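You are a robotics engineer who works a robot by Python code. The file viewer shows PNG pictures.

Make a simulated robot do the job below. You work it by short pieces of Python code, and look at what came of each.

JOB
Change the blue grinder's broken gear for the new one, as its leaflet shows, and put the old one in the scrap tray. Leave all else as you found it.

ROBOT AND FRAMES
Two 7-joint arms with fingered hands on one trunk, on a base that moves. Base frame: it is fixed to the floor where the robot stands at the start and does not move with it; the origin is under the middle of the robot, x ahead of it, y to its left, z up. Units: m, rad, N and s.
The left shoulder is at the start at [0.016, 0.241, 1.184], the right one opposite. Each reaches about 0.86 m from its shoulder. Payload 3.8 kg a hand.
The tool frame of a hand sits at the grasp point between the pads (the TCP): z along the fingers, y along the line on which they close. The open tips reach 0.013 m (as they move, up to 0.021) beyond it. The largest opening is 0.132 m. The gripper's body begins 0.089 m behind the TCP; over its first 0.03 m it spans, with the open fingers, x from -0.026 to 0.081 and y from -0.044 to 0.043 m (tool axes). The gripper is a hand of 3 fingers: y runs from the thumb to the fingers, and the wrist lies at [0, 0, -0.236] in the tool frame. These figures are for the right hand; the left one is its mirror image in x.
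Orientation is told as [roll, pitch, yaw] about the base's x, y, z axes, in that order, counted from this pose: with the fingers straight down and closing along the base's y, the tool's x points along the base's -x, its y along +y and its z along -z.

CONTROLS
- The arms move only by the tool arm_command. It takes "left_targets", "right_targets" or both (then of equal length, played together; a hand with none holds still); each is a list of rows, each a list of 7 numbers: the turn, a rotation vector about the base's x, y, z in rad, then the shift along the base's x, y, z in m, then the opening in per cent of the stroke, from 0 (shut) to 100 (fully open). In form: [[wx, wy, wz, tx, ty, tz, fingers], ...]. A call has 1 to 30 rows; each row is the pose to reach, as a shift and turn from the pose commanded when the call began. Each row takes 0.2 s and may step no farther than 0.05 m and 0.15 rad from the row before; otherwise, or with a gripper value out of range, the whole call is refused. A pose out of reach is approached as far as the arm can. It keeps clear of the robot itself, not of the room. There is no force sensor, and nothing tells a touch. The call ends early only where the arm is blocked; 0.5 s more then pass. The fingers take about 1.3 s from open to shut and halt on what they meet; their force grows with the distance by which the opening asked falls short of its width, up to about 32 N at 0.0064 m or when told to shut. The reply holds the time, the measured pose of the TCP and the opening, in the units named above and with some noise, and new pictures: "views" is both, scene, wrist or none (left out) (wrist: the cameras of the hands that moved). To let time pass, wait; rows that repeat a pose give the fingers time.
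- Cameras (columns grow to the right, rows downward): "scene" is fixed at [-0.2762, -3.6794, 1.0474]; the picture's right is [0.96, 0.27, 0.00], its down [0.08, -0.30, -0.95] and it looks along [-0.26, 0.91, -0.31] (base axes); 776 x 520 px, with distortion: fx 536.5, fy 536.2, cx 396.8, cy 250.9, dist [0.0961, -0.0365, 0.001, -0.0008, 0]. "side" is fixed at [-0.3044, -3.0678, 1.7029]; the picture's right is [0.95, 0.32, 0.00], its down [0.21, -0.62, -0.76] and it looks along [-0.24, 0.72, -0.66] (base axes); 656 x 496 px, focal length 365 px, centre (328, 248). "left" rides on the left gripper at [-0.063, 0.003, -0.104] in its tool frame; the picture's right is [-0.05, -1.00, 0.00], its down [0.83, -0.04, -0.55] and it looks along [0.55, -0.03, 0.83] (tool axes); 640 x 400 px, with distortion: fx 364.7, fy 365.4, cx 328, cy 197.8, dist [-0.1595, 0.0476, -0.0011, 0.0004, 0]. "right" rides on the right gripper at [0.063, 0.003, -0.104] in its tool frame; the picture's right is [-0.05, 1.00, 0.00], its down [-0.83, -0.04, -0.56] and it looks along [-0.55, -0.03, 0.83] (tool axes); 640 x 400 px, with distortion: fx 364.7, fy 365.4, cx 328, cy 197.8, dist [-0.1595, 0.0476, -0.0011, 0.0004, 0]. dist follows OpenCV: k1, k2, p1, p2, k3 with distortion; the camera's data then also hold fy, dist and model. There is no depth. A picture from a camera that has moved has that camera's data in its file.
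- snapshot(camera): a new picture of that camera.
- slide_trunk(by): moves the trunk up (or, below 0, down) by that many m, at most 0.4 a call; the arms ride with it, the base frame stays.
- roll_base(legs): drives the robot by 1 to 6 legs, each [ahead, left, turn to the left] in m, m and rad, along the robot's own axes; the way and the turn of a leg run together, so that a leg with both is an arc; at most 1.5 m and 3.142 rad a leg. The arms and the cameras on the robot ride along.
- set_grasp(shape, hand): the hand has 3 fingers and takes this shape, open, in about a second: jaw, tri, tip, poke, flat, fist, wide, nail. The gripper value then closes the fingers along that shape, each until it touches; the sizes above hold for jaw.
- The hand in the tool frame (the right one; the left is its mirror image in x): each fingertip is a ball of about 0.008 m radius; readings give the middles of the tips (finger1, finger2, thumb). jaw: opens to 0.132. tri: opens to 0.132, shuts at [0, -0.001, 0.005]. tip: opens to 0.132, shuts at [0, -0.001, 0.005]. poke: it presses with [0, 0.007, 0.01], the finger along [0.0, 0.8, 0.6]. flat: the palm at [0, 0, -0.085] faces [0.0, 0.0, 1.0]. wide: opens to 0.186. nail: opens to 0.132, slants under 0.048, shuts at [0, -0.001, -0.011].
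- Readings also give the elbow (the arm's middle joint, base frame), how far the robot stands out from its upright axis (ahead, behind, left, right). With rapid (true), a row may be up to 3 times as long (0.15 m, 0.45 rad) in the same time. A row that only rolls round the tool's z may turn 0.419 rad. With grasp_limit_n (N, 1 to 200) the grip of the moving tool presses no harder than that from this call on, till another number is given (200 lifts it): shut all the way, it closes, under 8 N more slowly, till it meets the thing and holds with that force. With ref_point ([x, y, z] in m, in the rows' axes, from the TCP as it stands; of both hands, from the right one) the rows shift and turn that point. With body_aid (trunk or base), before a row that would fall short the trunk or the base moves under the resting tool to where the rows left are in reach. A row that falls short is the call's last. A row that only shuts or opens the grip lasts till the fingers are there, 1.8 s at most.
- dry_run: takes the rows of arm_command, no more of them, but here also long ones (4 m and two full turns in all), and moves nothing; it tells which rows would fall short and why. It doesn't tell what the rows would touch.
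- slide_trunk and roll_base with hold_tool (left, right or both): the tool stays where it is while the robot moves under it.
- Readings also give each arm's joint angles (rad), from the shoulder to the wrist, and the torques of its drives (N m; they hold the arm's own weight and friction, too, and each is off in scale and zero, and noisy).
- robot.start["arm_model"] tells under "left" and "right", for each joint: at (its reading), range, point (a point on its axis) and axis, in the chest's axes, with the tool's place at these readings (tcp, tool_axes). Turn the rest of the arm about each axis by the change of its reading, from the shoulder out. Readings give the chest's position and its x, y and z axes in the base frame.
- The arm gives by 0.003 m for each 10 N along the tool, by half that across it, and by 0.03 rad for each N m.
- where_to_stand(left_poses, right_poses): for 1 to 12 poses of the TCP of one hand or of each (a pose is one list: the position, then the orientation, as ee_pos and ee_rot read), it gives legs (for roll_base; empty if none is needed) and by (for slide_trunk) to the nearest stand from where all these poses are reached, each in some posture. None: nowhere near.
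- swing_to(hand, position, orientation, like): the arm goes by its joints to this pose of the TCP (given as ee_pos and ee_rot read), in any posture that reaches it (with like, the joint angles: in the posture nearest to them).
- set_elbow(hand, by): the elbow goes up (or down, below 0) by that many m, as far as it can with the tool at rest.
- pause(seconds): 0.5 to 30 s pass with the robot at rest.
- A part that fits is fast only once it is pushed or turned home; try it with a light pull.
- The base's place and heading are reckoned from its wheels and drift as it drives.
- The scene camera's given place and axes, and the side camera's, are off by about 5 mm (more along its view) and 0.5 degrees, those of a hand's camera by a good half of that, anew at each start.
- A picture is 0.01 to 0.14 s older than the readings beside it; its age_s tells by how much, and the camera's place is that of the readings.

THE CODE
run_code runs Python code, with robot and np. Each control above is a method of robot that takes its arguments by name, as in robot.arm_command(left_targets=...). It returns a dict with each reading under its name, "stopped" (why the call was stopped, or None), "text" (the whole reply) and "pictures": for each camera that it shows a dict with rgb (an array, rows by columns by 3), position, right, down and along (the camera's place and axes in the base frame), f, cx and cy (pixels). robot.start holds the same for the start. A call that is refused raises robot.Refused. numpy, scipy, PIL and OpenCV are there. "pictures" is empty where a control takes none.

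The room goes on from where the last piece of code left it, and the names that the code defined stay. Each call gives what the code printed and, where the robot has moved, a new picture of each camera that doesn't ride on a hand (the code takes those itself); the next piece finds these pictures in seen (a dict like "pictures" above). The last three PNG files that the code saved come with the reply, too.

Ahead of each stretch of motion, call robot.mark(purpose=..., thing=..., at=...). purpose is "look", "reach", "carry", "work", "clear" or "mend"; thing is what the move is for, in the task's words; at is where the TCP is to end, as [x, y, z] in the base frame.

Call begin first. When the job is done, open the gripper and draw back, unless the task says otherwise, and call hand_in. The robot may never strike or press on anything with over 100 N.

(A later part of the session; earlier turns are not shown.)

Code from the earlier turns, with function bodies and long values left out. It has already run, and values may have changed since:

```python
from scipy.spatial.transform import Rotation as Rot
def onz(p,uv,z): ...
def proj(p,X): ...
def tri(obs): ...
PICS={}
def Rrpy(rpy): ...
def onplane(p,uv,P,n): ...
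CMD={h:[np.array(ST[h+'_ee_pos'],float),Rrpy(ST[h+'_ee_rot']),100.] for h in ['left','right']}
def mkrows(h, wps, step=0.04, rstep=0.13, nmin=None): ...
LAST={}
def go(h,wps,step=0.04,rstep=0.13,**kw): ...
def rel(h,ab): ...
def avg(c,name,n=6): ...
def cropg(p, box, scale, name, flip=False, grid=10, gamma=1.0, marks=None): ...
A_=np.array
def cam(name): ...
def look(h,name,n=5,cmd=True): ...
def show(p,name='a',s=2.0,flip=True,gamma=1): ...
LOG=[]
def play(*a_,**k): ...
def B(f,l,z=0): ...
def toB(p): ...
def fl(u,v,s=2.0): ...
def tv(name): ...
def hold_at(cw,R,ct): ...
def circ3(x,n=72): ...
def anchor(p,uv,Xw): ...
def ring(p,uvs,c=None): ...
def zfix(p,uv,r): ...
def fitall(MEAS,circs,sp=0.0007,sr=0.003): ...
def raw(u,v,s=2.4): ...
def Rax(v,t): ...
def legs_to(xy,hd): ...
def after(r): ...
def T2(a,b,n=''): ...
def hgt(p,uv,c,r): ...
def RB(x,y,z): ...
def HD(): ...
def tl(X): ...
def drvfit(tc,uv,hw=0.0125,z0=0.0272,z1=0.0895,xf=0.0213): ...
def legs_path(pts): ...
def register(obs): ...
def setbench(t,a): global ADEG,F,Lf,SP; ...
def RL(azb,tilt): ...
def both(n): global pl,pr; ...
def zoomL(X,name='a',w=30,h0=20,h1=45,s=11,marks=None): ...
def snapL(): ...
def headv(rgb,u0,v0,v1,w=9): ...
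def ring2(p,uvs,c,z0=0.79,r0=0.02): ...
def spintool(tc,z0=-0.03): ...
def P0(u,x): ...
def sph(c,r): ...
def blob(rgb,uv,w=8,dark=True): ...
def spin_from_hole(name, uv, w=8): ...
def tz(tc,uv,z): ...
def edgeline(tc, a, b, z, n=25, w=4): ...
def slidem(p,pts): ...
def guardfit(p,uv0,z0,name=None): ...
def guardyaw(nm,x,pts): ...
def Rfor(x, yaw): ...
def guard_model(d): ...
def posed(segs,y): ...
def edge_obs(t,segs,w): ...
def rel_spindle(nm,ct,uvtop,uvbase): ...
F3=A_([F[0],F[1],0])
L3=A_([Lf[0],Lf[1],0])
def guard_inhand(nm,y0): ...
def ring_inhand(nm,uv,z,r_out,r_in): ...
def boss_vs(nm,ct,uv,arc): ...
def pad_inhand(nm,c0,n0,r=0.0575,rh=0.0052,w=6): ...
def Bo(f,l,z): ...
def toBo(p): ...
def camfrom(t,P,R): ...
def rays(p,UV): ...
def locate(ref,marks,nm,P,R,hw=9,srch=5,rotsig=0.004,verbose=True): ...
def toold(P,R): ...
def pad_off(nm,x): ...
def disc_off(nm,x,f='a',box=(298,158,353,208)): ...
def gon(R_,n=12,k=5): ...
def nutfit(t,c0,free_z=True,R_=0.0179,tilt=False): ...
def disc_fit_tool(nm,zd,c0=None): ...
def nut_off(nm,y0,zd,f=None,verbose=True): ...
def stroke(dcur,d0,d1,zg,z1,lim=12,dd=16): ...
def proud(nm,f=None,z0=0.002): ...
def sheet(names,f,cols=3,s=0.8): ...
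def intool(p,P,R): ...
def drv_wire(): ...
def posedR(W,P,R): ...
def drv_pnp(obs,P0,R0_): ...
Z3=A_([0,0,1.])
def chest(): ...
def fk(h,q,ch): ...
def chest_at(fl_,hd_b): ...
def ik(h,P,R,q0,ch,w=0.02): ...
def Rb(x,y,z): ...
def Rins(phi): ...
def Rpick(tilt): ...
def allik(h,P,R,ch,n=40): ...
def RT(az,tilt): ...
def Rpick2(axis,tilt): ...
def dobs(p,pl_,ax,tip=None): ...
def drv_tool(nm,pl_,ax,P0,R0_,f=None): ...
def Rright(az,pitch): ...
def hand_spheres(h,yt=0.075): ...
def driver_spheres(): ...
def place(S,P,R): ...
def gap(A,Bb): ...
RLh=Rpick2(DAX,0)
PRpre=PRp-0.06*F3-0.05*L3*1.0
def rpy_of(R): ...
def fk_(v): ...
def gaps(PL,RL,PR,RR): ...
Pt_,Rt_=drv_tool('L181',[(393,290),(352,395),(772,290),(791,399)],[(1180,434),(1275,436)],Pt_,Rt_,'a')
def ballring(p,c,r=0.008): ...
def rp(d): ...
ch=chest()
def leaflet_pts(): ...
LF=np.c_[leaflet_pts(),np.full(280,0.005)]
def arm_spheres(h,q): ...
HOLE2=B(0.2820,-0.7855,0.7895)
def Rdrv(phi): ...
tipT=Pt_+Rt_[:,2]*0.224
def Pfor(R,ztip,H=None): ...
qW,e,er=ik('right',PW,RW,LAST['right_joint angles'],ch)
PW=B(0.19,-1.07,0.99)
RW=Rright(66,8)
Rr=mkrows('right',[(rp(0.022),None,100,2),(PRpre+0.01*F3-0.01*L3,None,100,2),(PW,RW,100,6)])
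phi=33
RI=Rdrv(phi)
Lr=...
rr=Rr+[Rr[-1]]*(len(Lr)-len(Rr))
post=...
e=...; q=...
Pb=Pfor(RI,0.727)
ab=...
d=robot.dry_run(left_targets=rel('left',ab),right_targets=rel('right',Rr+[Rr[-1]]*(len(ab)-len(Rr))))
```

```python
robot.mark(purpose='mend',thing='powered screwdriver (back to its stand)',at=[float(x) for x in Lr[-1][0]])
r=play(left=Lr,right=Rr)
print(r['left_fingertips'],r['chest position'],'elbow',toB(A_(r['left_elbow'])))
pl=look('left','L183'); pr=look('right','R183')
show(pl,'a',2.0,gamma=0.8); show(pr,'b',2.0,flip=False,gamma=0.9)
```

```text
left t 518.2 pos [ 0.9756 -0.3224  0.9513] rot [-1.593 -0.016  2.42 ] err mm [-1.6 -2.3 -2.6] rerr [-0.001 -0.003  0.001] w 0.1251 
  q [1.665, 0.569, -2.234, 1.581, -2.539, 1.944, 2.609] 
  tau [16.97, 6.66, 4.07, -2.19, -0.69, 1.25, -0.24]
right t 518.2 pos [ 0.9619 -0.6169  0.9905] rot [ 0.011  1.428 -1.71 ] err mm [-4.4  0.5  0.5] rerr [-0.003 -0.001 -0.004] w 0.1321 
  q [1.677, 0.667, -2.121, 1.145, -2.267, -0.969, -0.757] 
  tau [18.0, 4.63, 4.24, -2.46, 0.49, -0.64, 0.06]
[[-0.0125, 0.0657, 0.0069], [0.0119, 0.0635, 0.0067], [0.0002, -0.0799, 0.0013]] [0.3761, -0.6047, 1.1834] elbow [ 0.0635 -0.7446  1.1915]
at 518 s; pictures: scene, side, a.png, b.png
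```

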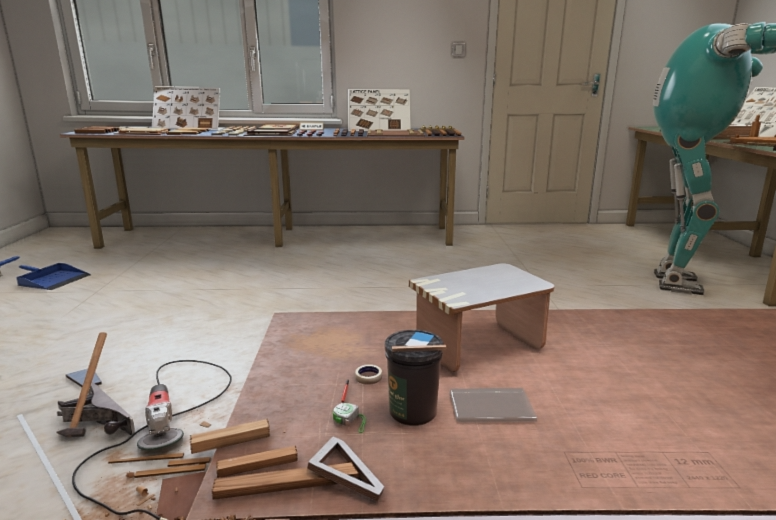

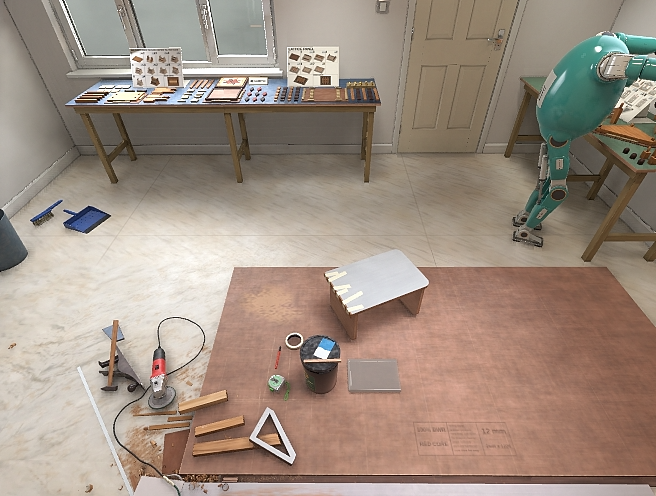

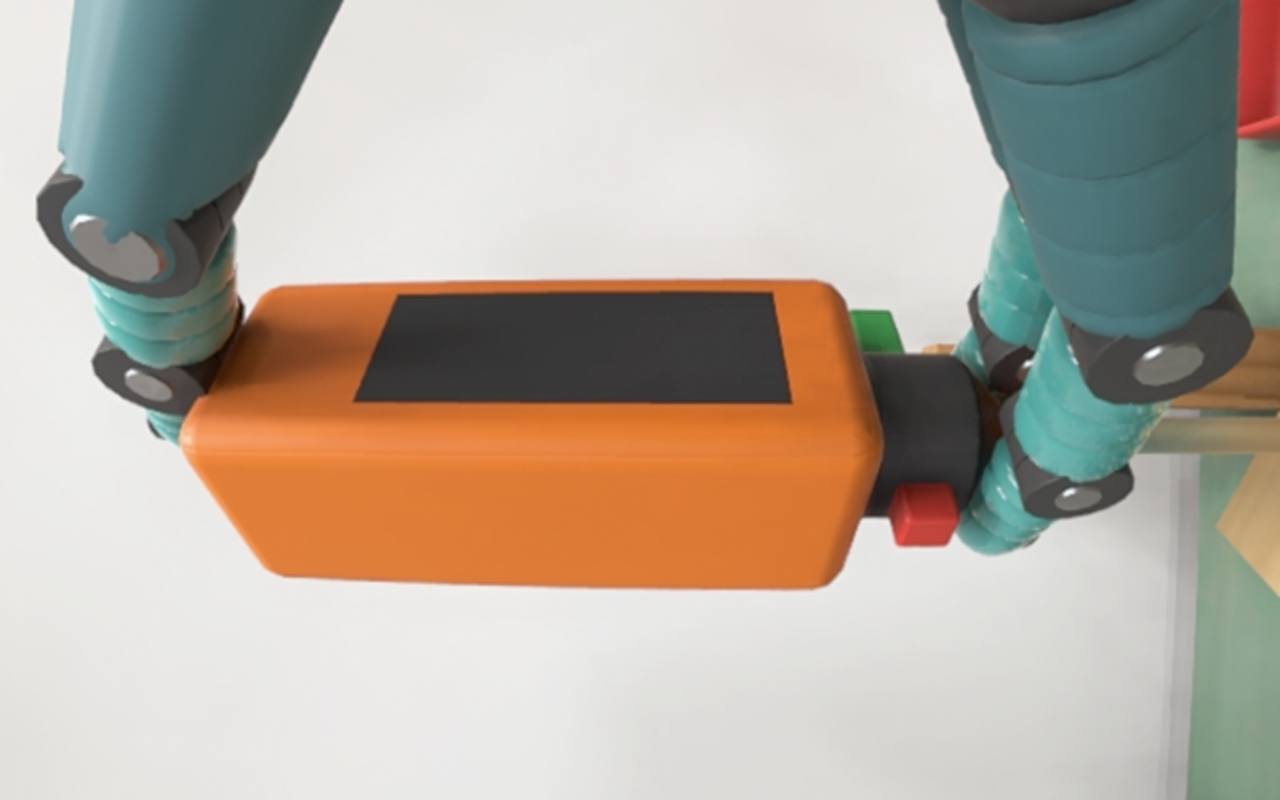

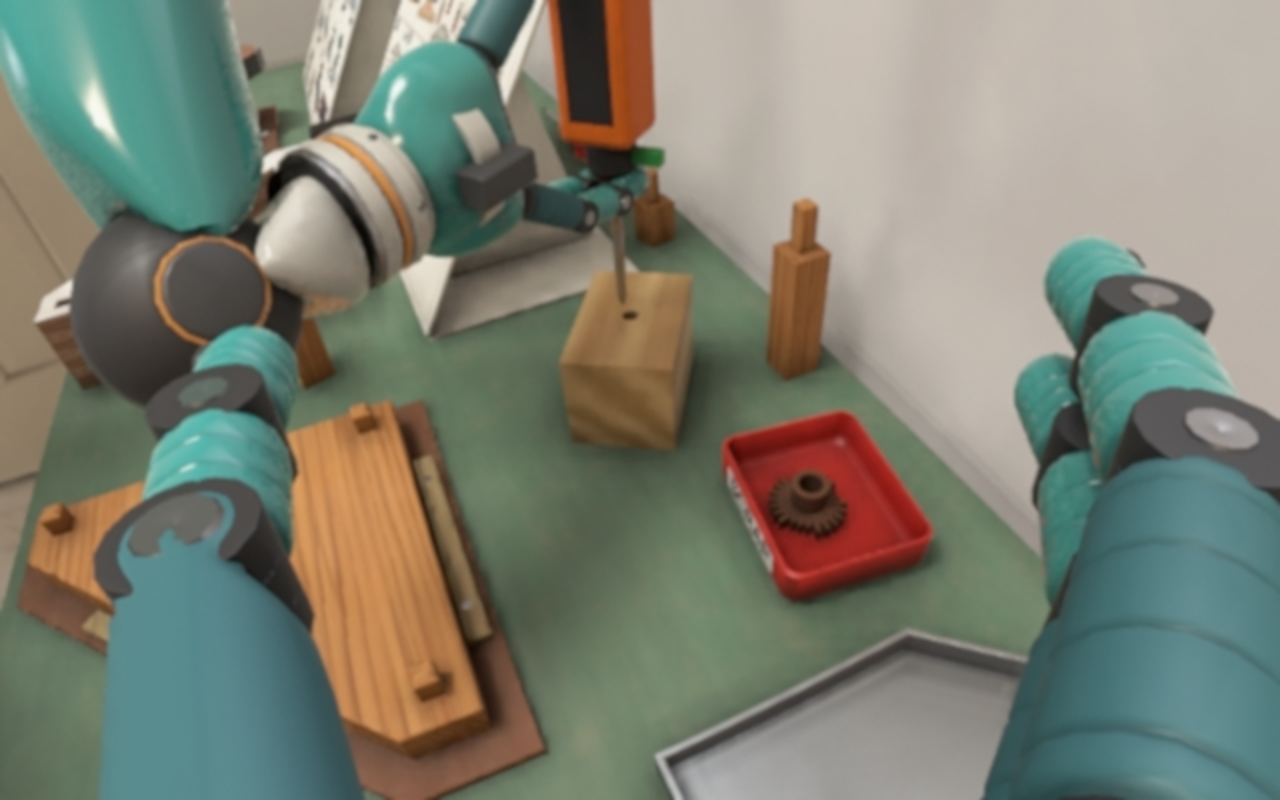

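```python
Pt_,Rt_=drv_tool('L183',[(397,295),(354,401),(773,293),(792,403)],[(1180,435),(1275,436)],Pt_,Rt_)
tipT=Pt_+Rt_[:,2]*0.224
PLm,RLm=A_(LAST['left_ee_pos']),Rrpy(LAST['left_ee_rot'])
Pw=PLm+RLm@Pt_; Rw=RLm@Rt_; tipW=PLm+RLm@tipT
print('tip',np.round(toB(tipW),4),'hole',np.round(toB(HOLE2),4),'axis',np.round([Rw[:,2]@F3,Rw[:,2]@L3,Rw[2,2]],4))
avg('right','R183b',12); PICS['R183b']=dict(PICS['R183'],rgb=PICS['R183b']['rgb'])
p=cam('R183b')
cropg(p,(285,100,345,180),12,'a',grid=5,marks=[proj(p,[tipW-Rw[:,2]*s_ for s_ in np.linspace(0,0.07,8)]),proj(p,HOLE2)])
cropg(p,(285,100,345,180),12,'b',grid=5)
print(proj(p,tipW),proj(p,HOLE2),toB(p['position']))
```

```text
res [-0.5  0.2  0.5  0.4  0.  -0.6 -0.1 -0.5  0.2  0.4]
L183 top [ -1.5 -72.5   5.1] cone [ 0.4 65.4 -0.1] tip [  1.6 151.3  -3.3] red dir [-0.982  0.006 -0.191]
tip [ 0.2779 -0.7877  0.7999] hole [ 0.282  -0.7855  0.7895] axis [-0.0141 -0.0066 -0.9999]
[[309.9736 153.3034]] [[312.8277 158.1591]] [ 0.1498 -1.1565  1.0681]
at 518 s; pictures: a.png, b.png
```

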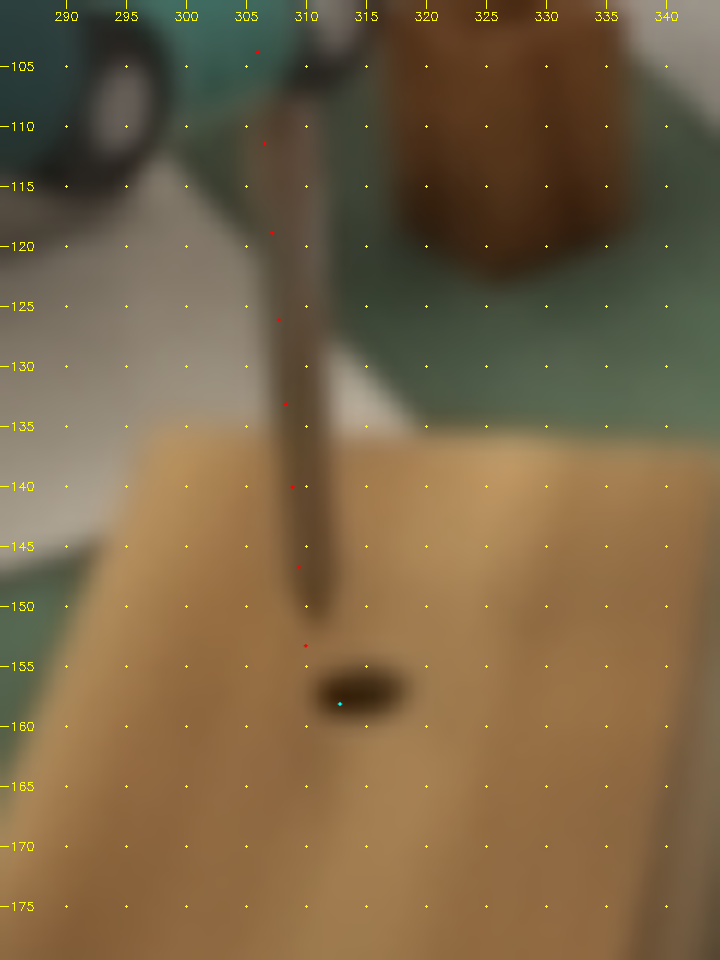

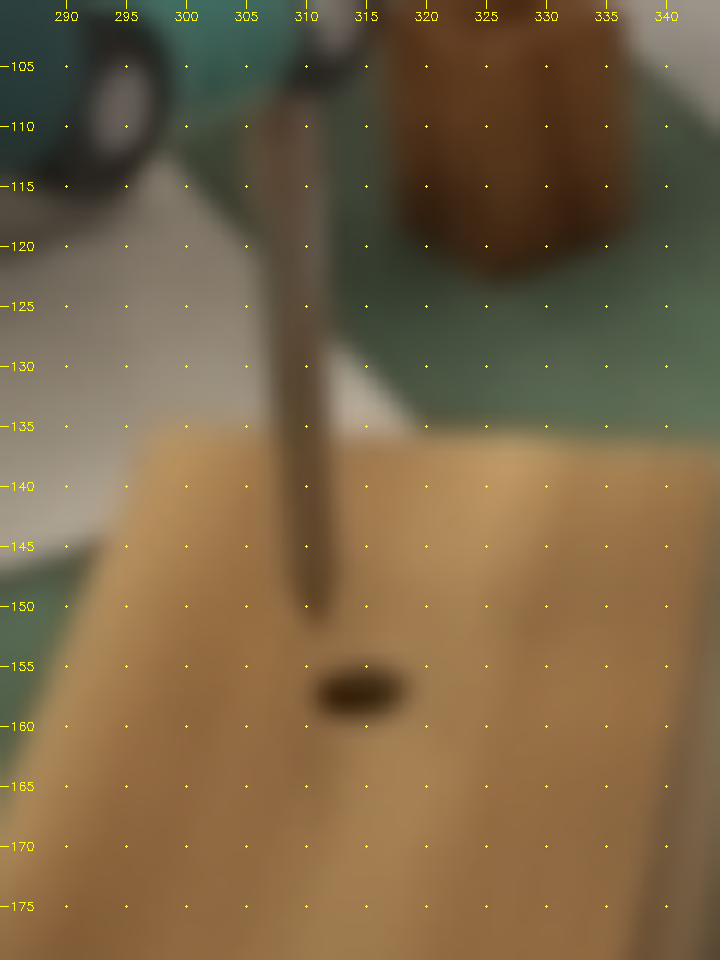

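```python
HOLE3=B(0.2827,-0.7857,0.7895)
RI=Rdrv(phi); errL=PLm-CMD['left'][0]
Pg=Pfor(RI,0.7945,HOLE3)-errL*A_([0.7,0.7,1.0])
robot.mark(purpose='mend',thing='powered screwdriver (back to its stand)',at=[float(x) for x in Pfor(RI,0.727,HOLE3)])
r=go('left',[(Pg+0.002*Z3,RI,0,1),(Pg,RI,0,1)])
def tipnow():
    PLm,RLm=A_(LAST['left_ee_pos']),Rrpy(LAST['left_ee_rot']); a=RLm@Rt_[:,2]; t=PLm+RLm@tipT
    print('tip-hole mm',np.round((toB(t)-toB(HOLE3))*1000,1),'axis',np.round([a@F3,a@L3],4),LAST['left_fingertips']); return t,a
tipW,ax_=tipnow()
pl=look('left','L184'); pr=look('right','R184',n=10)
cropg(pr,(285,100,345,180),12,'a',grid=5,marks=[proj(pr,[tipW-ax_*s_ for s_ in np.linspace(0,0.07,8)]),proj(pr,HOLE3)])
print(proj(pr,tipW),proj(pr,HOLE3))
```

```text
left t 518.9 pos [ 0.9793 -0.3208  0.946 ] rot [-1.607 -0.016  2.423] err mm [ 0.3 -1.6 -2.5] rerr [0.    0.003 0.004] w 0.1251 
  q [1.649, 0.555, -2.241, 1.548, -2.548, 1.941, 2.611] 
  tau [17.39, 6.6, 4.05, -2.32, -0.8, 1.37, -0.13]
tip-hole mm [ 1.  -0.3  5.1] axis [-0.0024  0.001 ] [[-0.0125, 0.0657, 0.0069], [0.0119, 0.0635, 0.0067], [0.0002, -0.0799, 0.0013]]
[[313.9693 154.7388]] [[313.4778 158.0596]]
at 519 s; pictures: scene, side, a.png
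```

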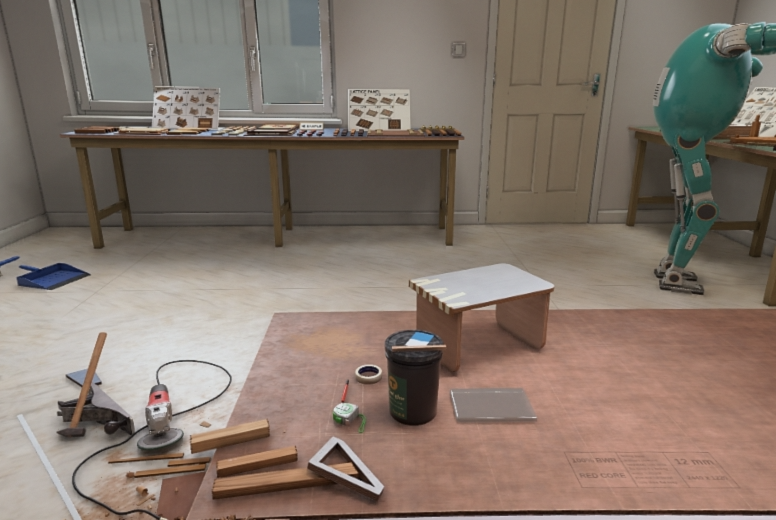

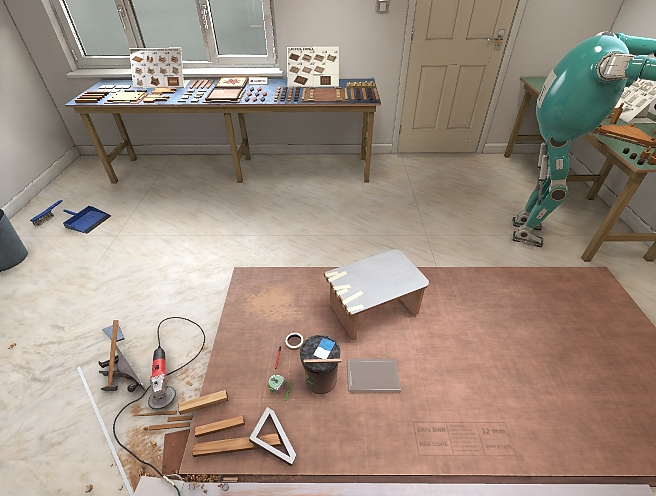

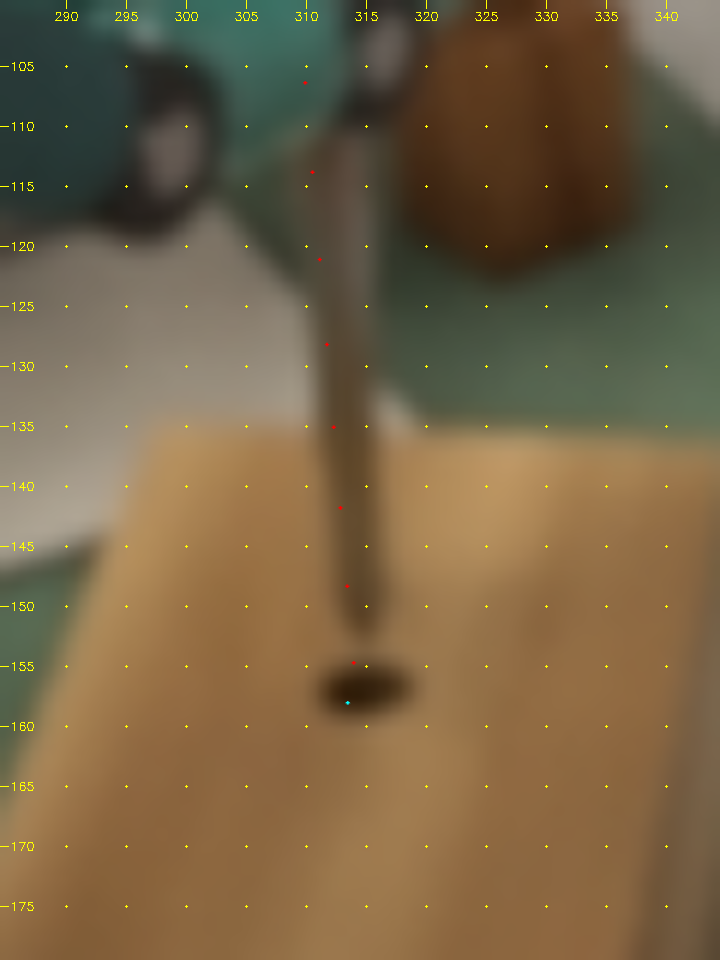

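```python
r=go('left',[(CMD['left'][0]-0.013*Z3,None,0,3)])
tipW,ax_=tipnow()
pl=look('left','L185'); pr=look('right','R185',n=10)
cropg(pr,(275,90,355,230),7,'a',grid=10,marks=[proj(pr,[tipW-ax_*s_ for s_ in np.linspace(0,0.07,8)]),proj(pr,HOLE3)])
show(pl,'b',2.0,gamma=0.8)
```

```text
left t 519.9 pos [ 0.9786 -0.3225  0.9346] rot [-1.607 -0.016  2.423] err mm [-0.4 -3.3 -0.9] rerr [0.    0.003 0.004] w 0.1251 
  q [1.623, 0.538, -2.241, 1.517, -2.555, 1.936, 2.618] 
  tau [16.74, 6.0, 3.84, -3.23, -0.85, 1.22, -0.23]
tip-hole mm [-0.1 -1.7 -6.3] axis [-0.0024  0.001 ] [[-0.0125, 0.0657, 0.0069], [0.0119, 0.0635, 0.0067], [0.0002, -0.0799, 0.0013]]
at 520 s; pictures: scene, side, a.png, b.png
```

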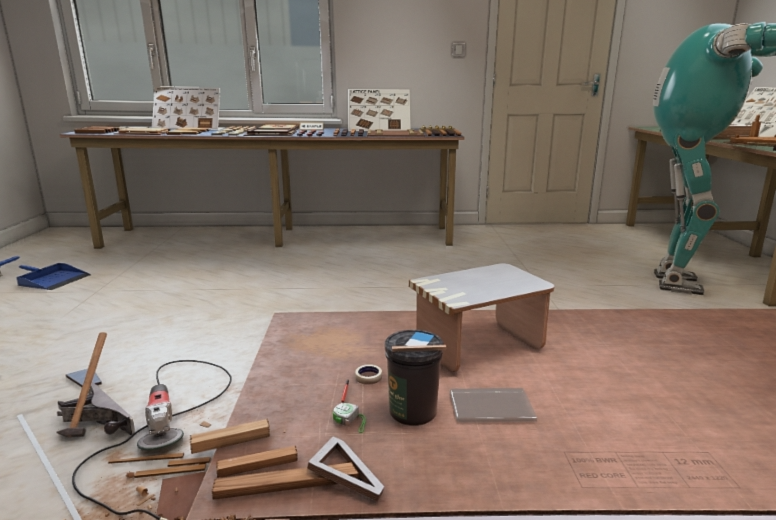

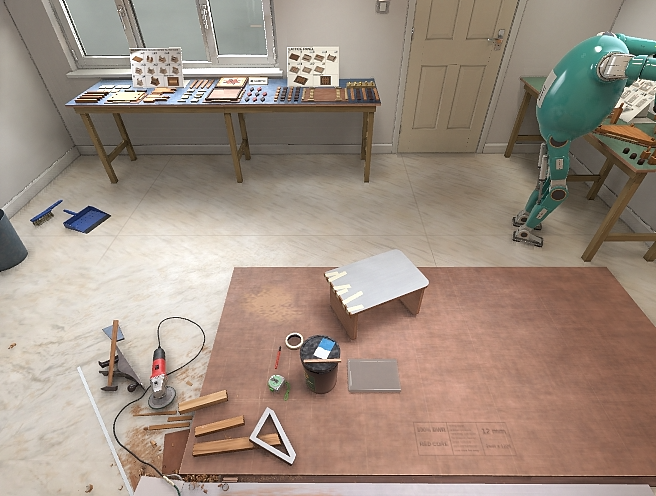

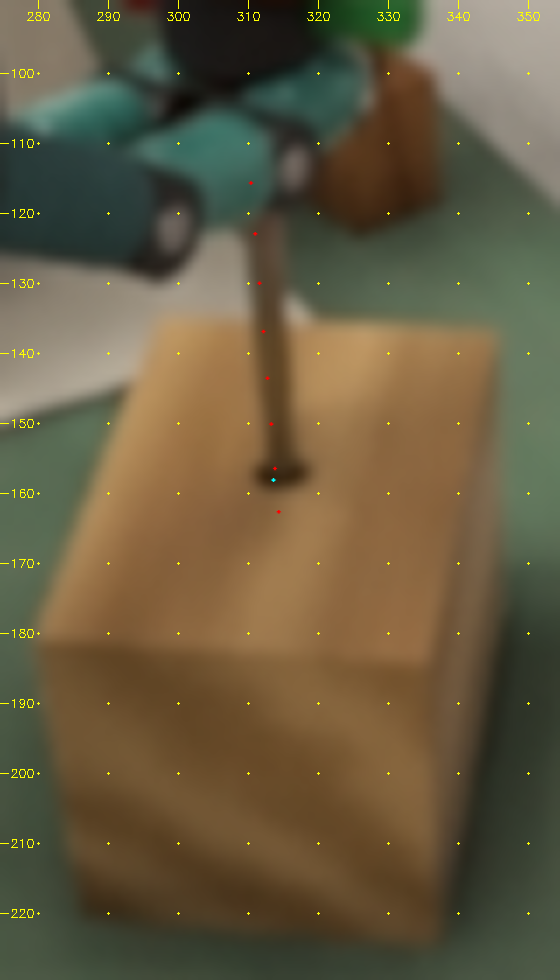

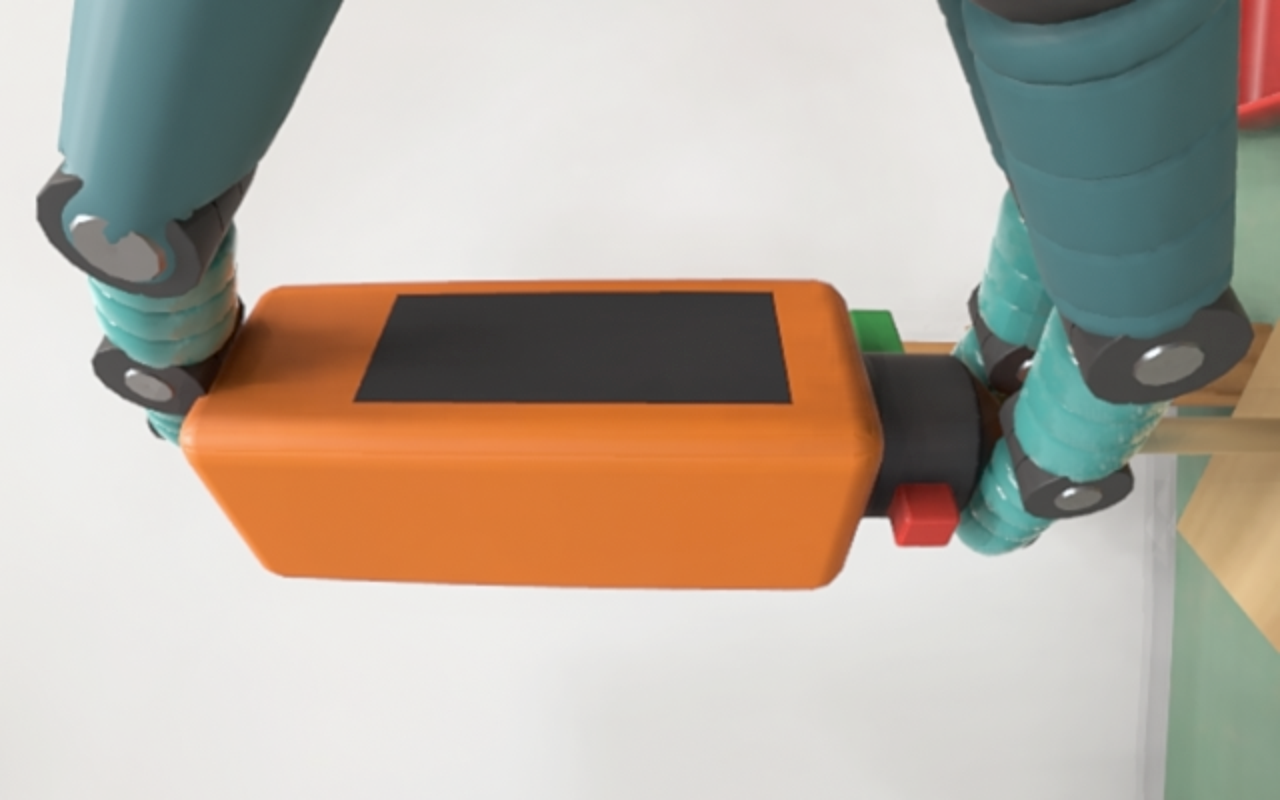

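```python
P1=CMD['left'][0]+0.0012*L3
r=go('left',[(P1-0.010*Z3,None,0,1),(P1-0.046*Z3,None,0,3),(P1-0.054*Z3,None,0,2)])
tipW,ax_=tipnow()
pl=look('left','L186'); pr=look('right','R186',n=10)
cropg(pr,(240,20,370,230),4.5,'a',grid=10,marks=[proj(pr,HOLE3)])
show(pl,'b',2.0,gamma=0.8)
```

```text
left t 521.5 pos [ 0.9787 -0.3196  0.8801] rot [-1.605 -0.014  2.423] err mm [ 0.  -1.6 -1.4] rerr [-0.002  0.002  0.004] w 0.1251 
  q [1.497, 0.459, -2.251, 1.351, -2.59, 1.888, 2.639] 
  tau [16.59, 6.13, 2.88, -3.31, -0.77, 1.28, -0.22]
tip-hole mm [  0.7   0.6 -60.8] axis [-0.0029 -0.0017] [[-0.0125, 0.0657, 0.0069], [0.0119, 0.0635, 0.0067], [0.0002, -0.0799, 0.0013]]
at 522 s; pictures: scene, side, a.png, b.png
```

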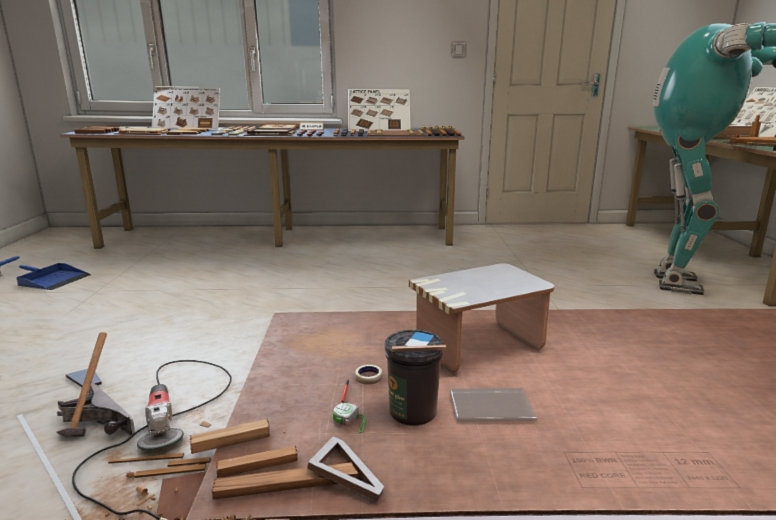

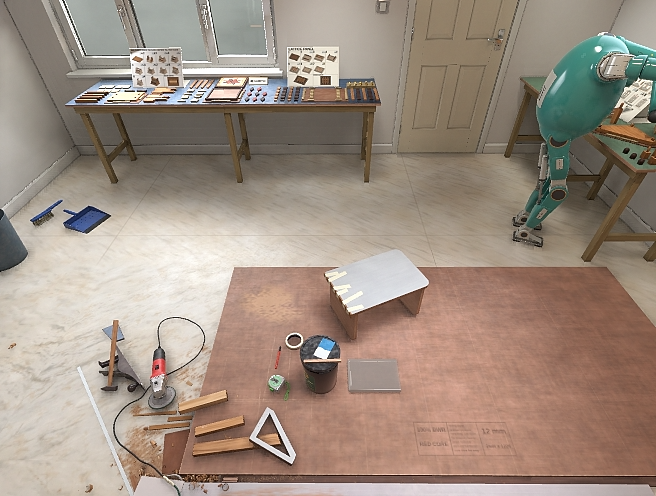

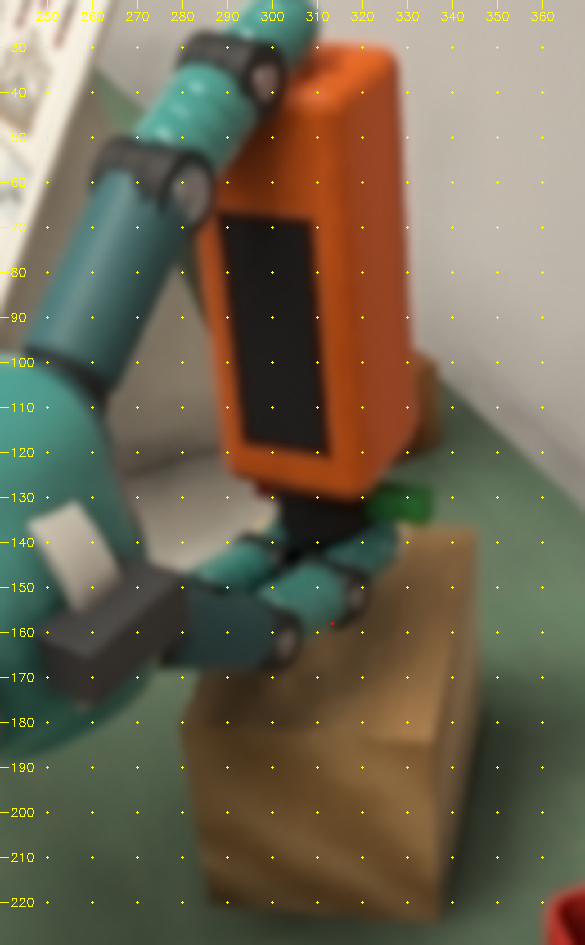

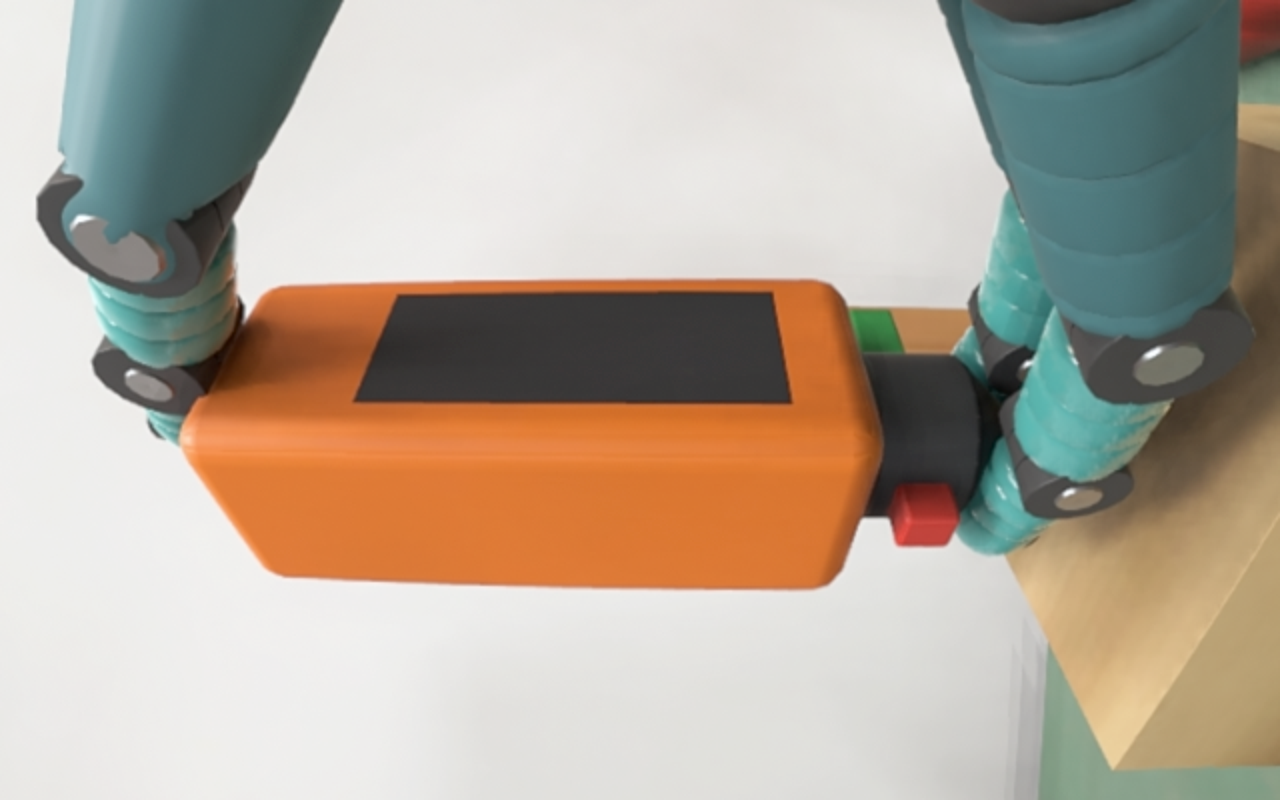

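```python
seen_=set()
for L in LOG[-40:]:
    if L.get('left_shape')=='wide':
        k=(round(L['cmdL'][2],1),L['left_width'])
        if k not in seen_: seen_.add(k); print(L['time'],k,L['left_fingertips'])
t=tv('L186')
for nm,uv,x in(('mid knuckle',(1170,362),-0.0235),('mid edge',(1253,335),-0.0225),('dist knuckle',(1078,497),-0.0215),('dist edge',(1133,480),-0.0205),('tip',(995,520),-0.0125)):
    print(nm,np.round(onplane(t,fl(*uv),[x,0,0],A_([1.,0,0]))*1000,1))
# block corner seen from the left camera
p=cam('L186'); print('corner',np.round(toB(onz(p,fl(1113,768),0.7895)),4))
pr=cam('R186'); print([np.round(toB(onz(pr,uv,0.7895)),4) for uv in((280,181.5),(336,184),(346,136.5))])
c,res=tri([(p,fl(1113,768)),(cam('R182'),(398,309))]); print(np.round(toB(c),4),res)
```

```text
498.5 (86.0, 0.1613) [[-0.0121, 0.0886, -0.0044], [0.0117, 0.0866, -0.0027], [-0.0001, -0.0884, -0.0039]]
499.8 (83.0, 0.1581) [[-0.012, 0.0839, -0.0011], [0.0123, 0.0837, -0.0022], [0.0002, -0.0857, -0.003]]
501.5 (0.0, 0.1282) [[-0.0118, 0.0711, 0.0064], [0.0125, 0.0709, 0.006], [0.0004, -0.077, 0.0021]]
508.9 (0.0, 0.1255) [[-0.0125, 0.0683, 0.0062], [0.0123, 0.0675, 0.0062], [-0.0008, -0.0793, 0.0017]]
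511.4 (0.0, 0.1242) [[-0.0121, 0.0645, 0.0072], [0.0119, 0.0635, 0.0067], [0.0002, -0.0799, 0.0013]]
512.9 (0.0, 0.1241) [[-0.0116, 0.0634, 0.0073], [0.0119, 0.0635, 0.0067], [0.0002, -0.0799, 0.0013]]
518.2 (0.0, 0.1251) [[-0.0125, 0.0657, 0.0069], [0.0119, 0.0635, 0.0067], [0.0002, -0.0799, 0.0013]]
mid knuckle [-23.5  55.7 -52.4]
mid edge [-22.5  63.1 -56.3]
dist knuckle [-21.5  64.5 -18.6]
dist edge [-20.5  71.3 -22.2]
tip [-12.5  65.8   8.3]
corner [ 0.2829 -0.722   0.7895]
[array([ 0.2274, -0.8115,  0.7895]), array([ 0.2862, -0.8479,  0.7895]), array([ 0.344 , -0.7592,  0.7895])]
[ 0.2811 -0.7228  0.7906] [array([-0. , -0.2]), array([0.1, 0. ])]
at 522 s; pictures: none, as the robot has not moved
```

```python
robot.mark(purpose='clear',thing='powered screwdriver',at=[float(x) for x in CMD['left'][0]-0.09*RI[:,2]])
P1=CMD['left'][0].copy()
r=play(left=[(P1-0.001*Z3,RI,69),(P1-0.001*Z3,RI,73),(P1,RI,77.5),(P1,RI,77.5)])
print(r['left_fingertips'])
pl=look('left','L187'); pr=look('right','R187',n=10)
cropg(pr,(240,10,370,230),4.5,'a',grid=10,marks=[proj(pr,HOLE3)])
show(pl,'b',2.0,gamma=0.8)
```

```text
left t 523.4 pos [ 0.9789 -0.3193  0.8798] rot [-1.607 -0.014  2.423] err mm [ 0.2 -1.3 -1.7] rerr [-0.001  0.001  0.004] w 0.1449 
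  q [1.497, 0.459, -2.251, 1.347, -2.592, 1.887, 2.639] 
  tau [14.65, 5.26, 2.82, -2.2, -0.22, 0.74, -0.23]
[[-0.0119, 0.0799, 0.0008], [0.0123, 0.0826, 0.0014], [-0.0004, -0.0816, 0.0001]]
at 523 s; pictures: scene, side, a.png, b.png
```

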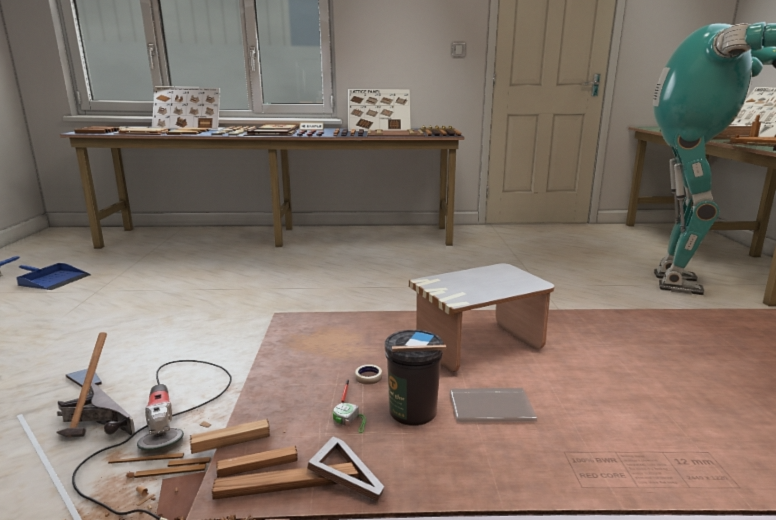

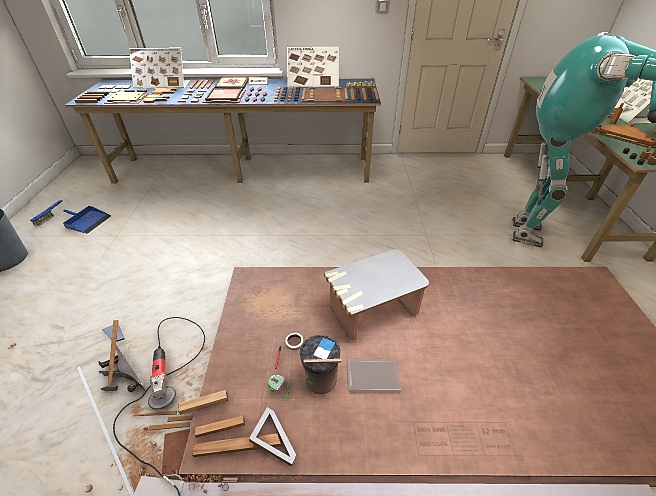

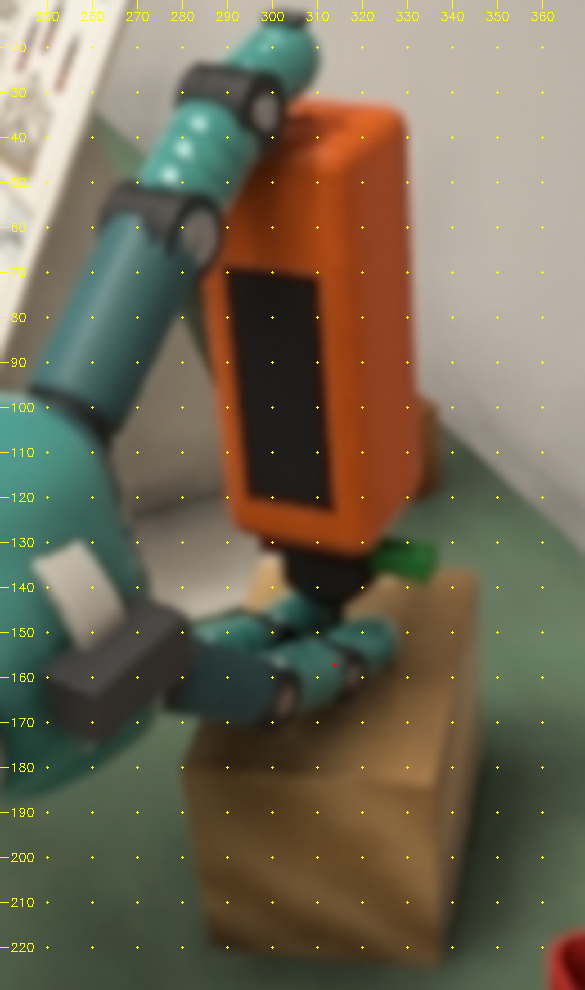

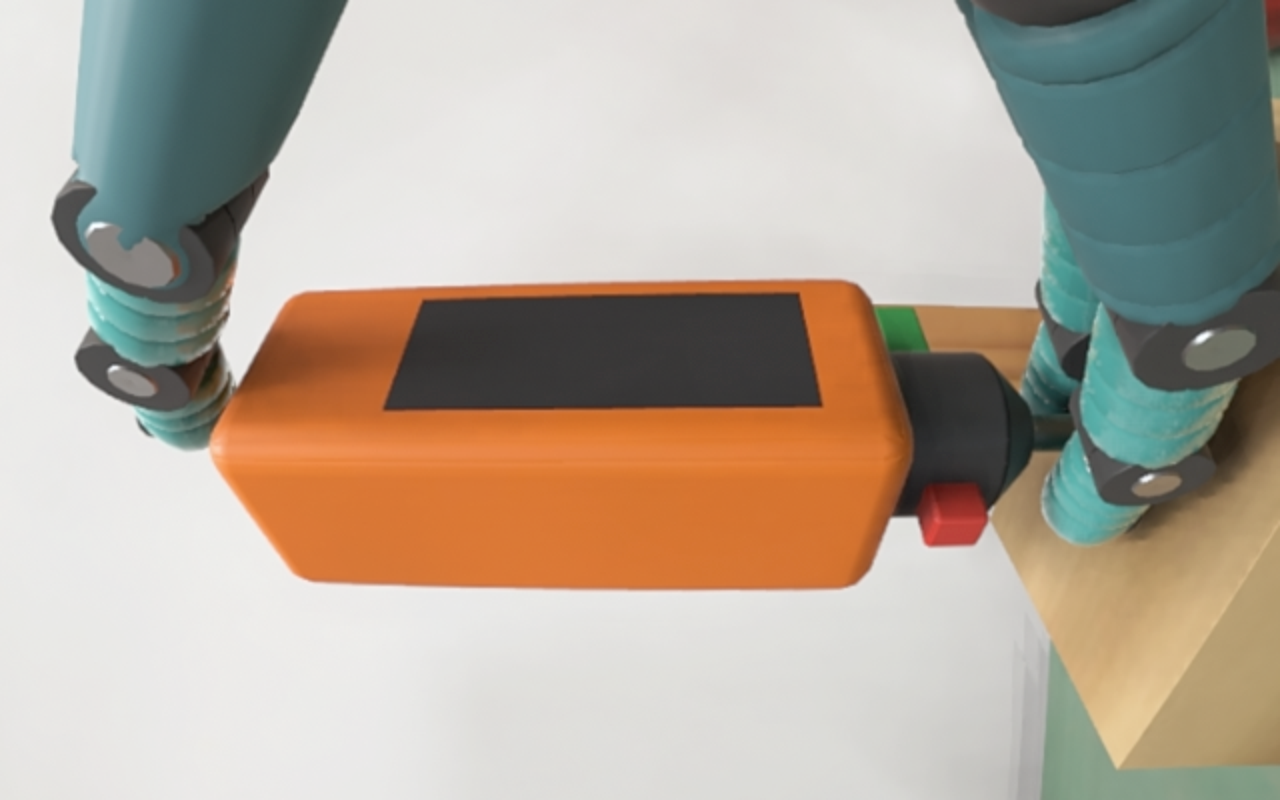

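```python
P1=CMD['left'][0].copy(); zt=RI[:,2].copy(); zt[2]=0; zt/=np.linalg.norm(zt)
Rend=Rot.from_rotvec(Rot.from_matrix(RLh@RI.T).as_rotvec()*0.6).as_matrix()@RI
Pend=B(0.12,-0.78,1.0)
Lr=mkrows('left',[(P1-0.004*zt+0.002*Z3,RI,77,1),(P1-0.02*zt+0.003*Z3,RI,77,1),(P1-0.055*zt+0.006*Z3,RI,77,2),(P1-0.085*zt+0.035*Z3,Rot.from_rotvec(Rot.from_matrix(RLh@RI.T).as_rotvec()*0.07).as_matrix()@RI,80,1),(Pend,Rend,100,7)])
drvS=np.c_[A_([[HOLE3[0],HOLE3[1],z] for z in np.linspace(0.86,0.925,6)]),np.full(6,0.027)]
SR=place(hand_spheres('right'),CMD['right'][0],CMD['right'][1])
for a_ in Lr:
    S=place(hand_spheres('left',0.008+0.093*a_[2]/100),a_[0],a_[1])
    print(np.round(toB(a_[0]),3),'driver',round(gap(S,drvS),3),'leaflet',round(gap(S,LF),3),'posts',round(gap(S,post),3),'right',round(gap(S,SR),3),'low',round((S[:,2]-S[:,3]).min(),3))
d=robot.dry_run(left_targets=rel('left',Lr)); print(d['text'])
```

```text
[ 0.279 -0.787  0.884] driver 0.003 leaflet 0.125 posts 0.08 right 0.121 low 0.788
[ 0.266 -0.796  0.885] driver 0.008 leaflet 0.131 posts 0.093 right 0.118 low 0.789
[ 0.251 -0.805  0.886] driver 0.02 leaflet 0.135 posts 0.107 right 0.116 low 0.791
[ 0.236 -0.815  0.888] driver 0.033 leaflet 0.141 posts 0.123 right 0.115 low 0.792
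[ 0.211 -0.831  0.917] driver 0.055 leaflet 0.162 posts 0.155 right 0.078 low 0.82
[ 0.198 -0.824  0.928] driver 0.067 leaflet 0.167 posts 0.172 right 0.068 low 0.832
[ 0.185 -0.817  0.94 ] driver 0.081 leaflet 0.161 posts 0.186 right 0.071 low 0.846
[ 0.172 -0.809  0.952] driver 0.096 leaflet 0.156 posts 0.184 right 0.084 low 0.859
[ 0.159 -0.802  0.964] driver 0.11 leaflet 0.155 posts 0.185 right 0.104 low 0.874
[ 0.146 -0.795  0.976] driver 0.124 leaflet 0.156 posts 0.188 right 0.127 low 0.89
[ 0.133 -0.787  0.988] driver 0.137 leaflet 0.16 posts 0.195 right 0.139 low 0.908
[ 0.12 -0.78  1.  ] driver 0.15 leaflet 0.168 posts 0.199 right 0.143 low 0.928
every row is in reach
left fingertips at the last pose, as now bent (base frame): [[0.813, -0.421, 0.949], [0.836, -0.425, 0.953], [0.817, -0.291, 1.047]]
at 523 s; pictures: scene, side
```

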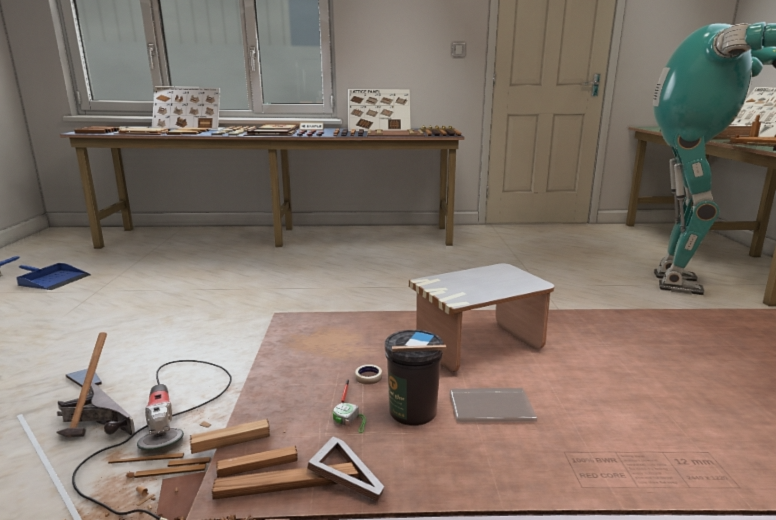

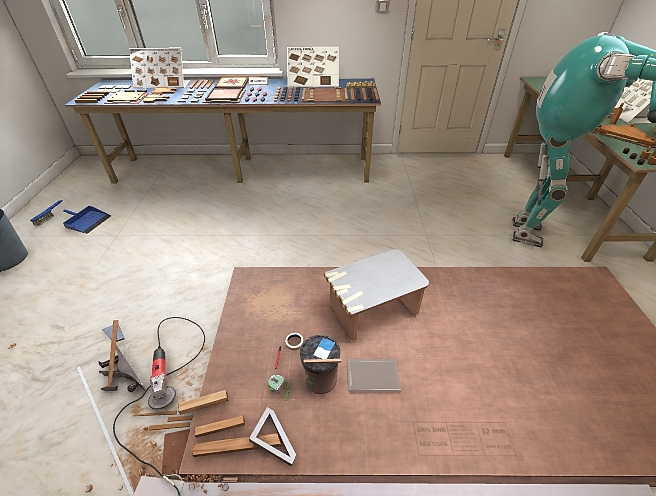

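```python
Lr=[(a,b,max(c,77.5)) for a,b,c in Lr]
robot.mark(purpose='clear',thing='powered screwdriver',at=[float(x) for x in Pend])
r=play(left=Lr)
pl=look('left','L188'); pr=look('right','R188',n=10)
show(pl,'a',2.0,gamma=0.9); show(pr,'b',2.0,flip=False,gamma=0.9)
```

```text
left t 526.4 pos [ 0.8222 -0.357   0.9995] rot [-0.638  0.208  3.046] err mm [ 1.3 -0.1 -0.5] rerr [ 0.002  0.    -0.002] w 0.1859 
  q [1.843, 1.052, -1.702, 2.114, -1.74, 1.794, 3.012] 
  tau [13.39, 5.15, 7.15, -1.23, -0.23, 0.37, -0.21]
at 526 s; pictures: scene, side, a.png, b.png
```

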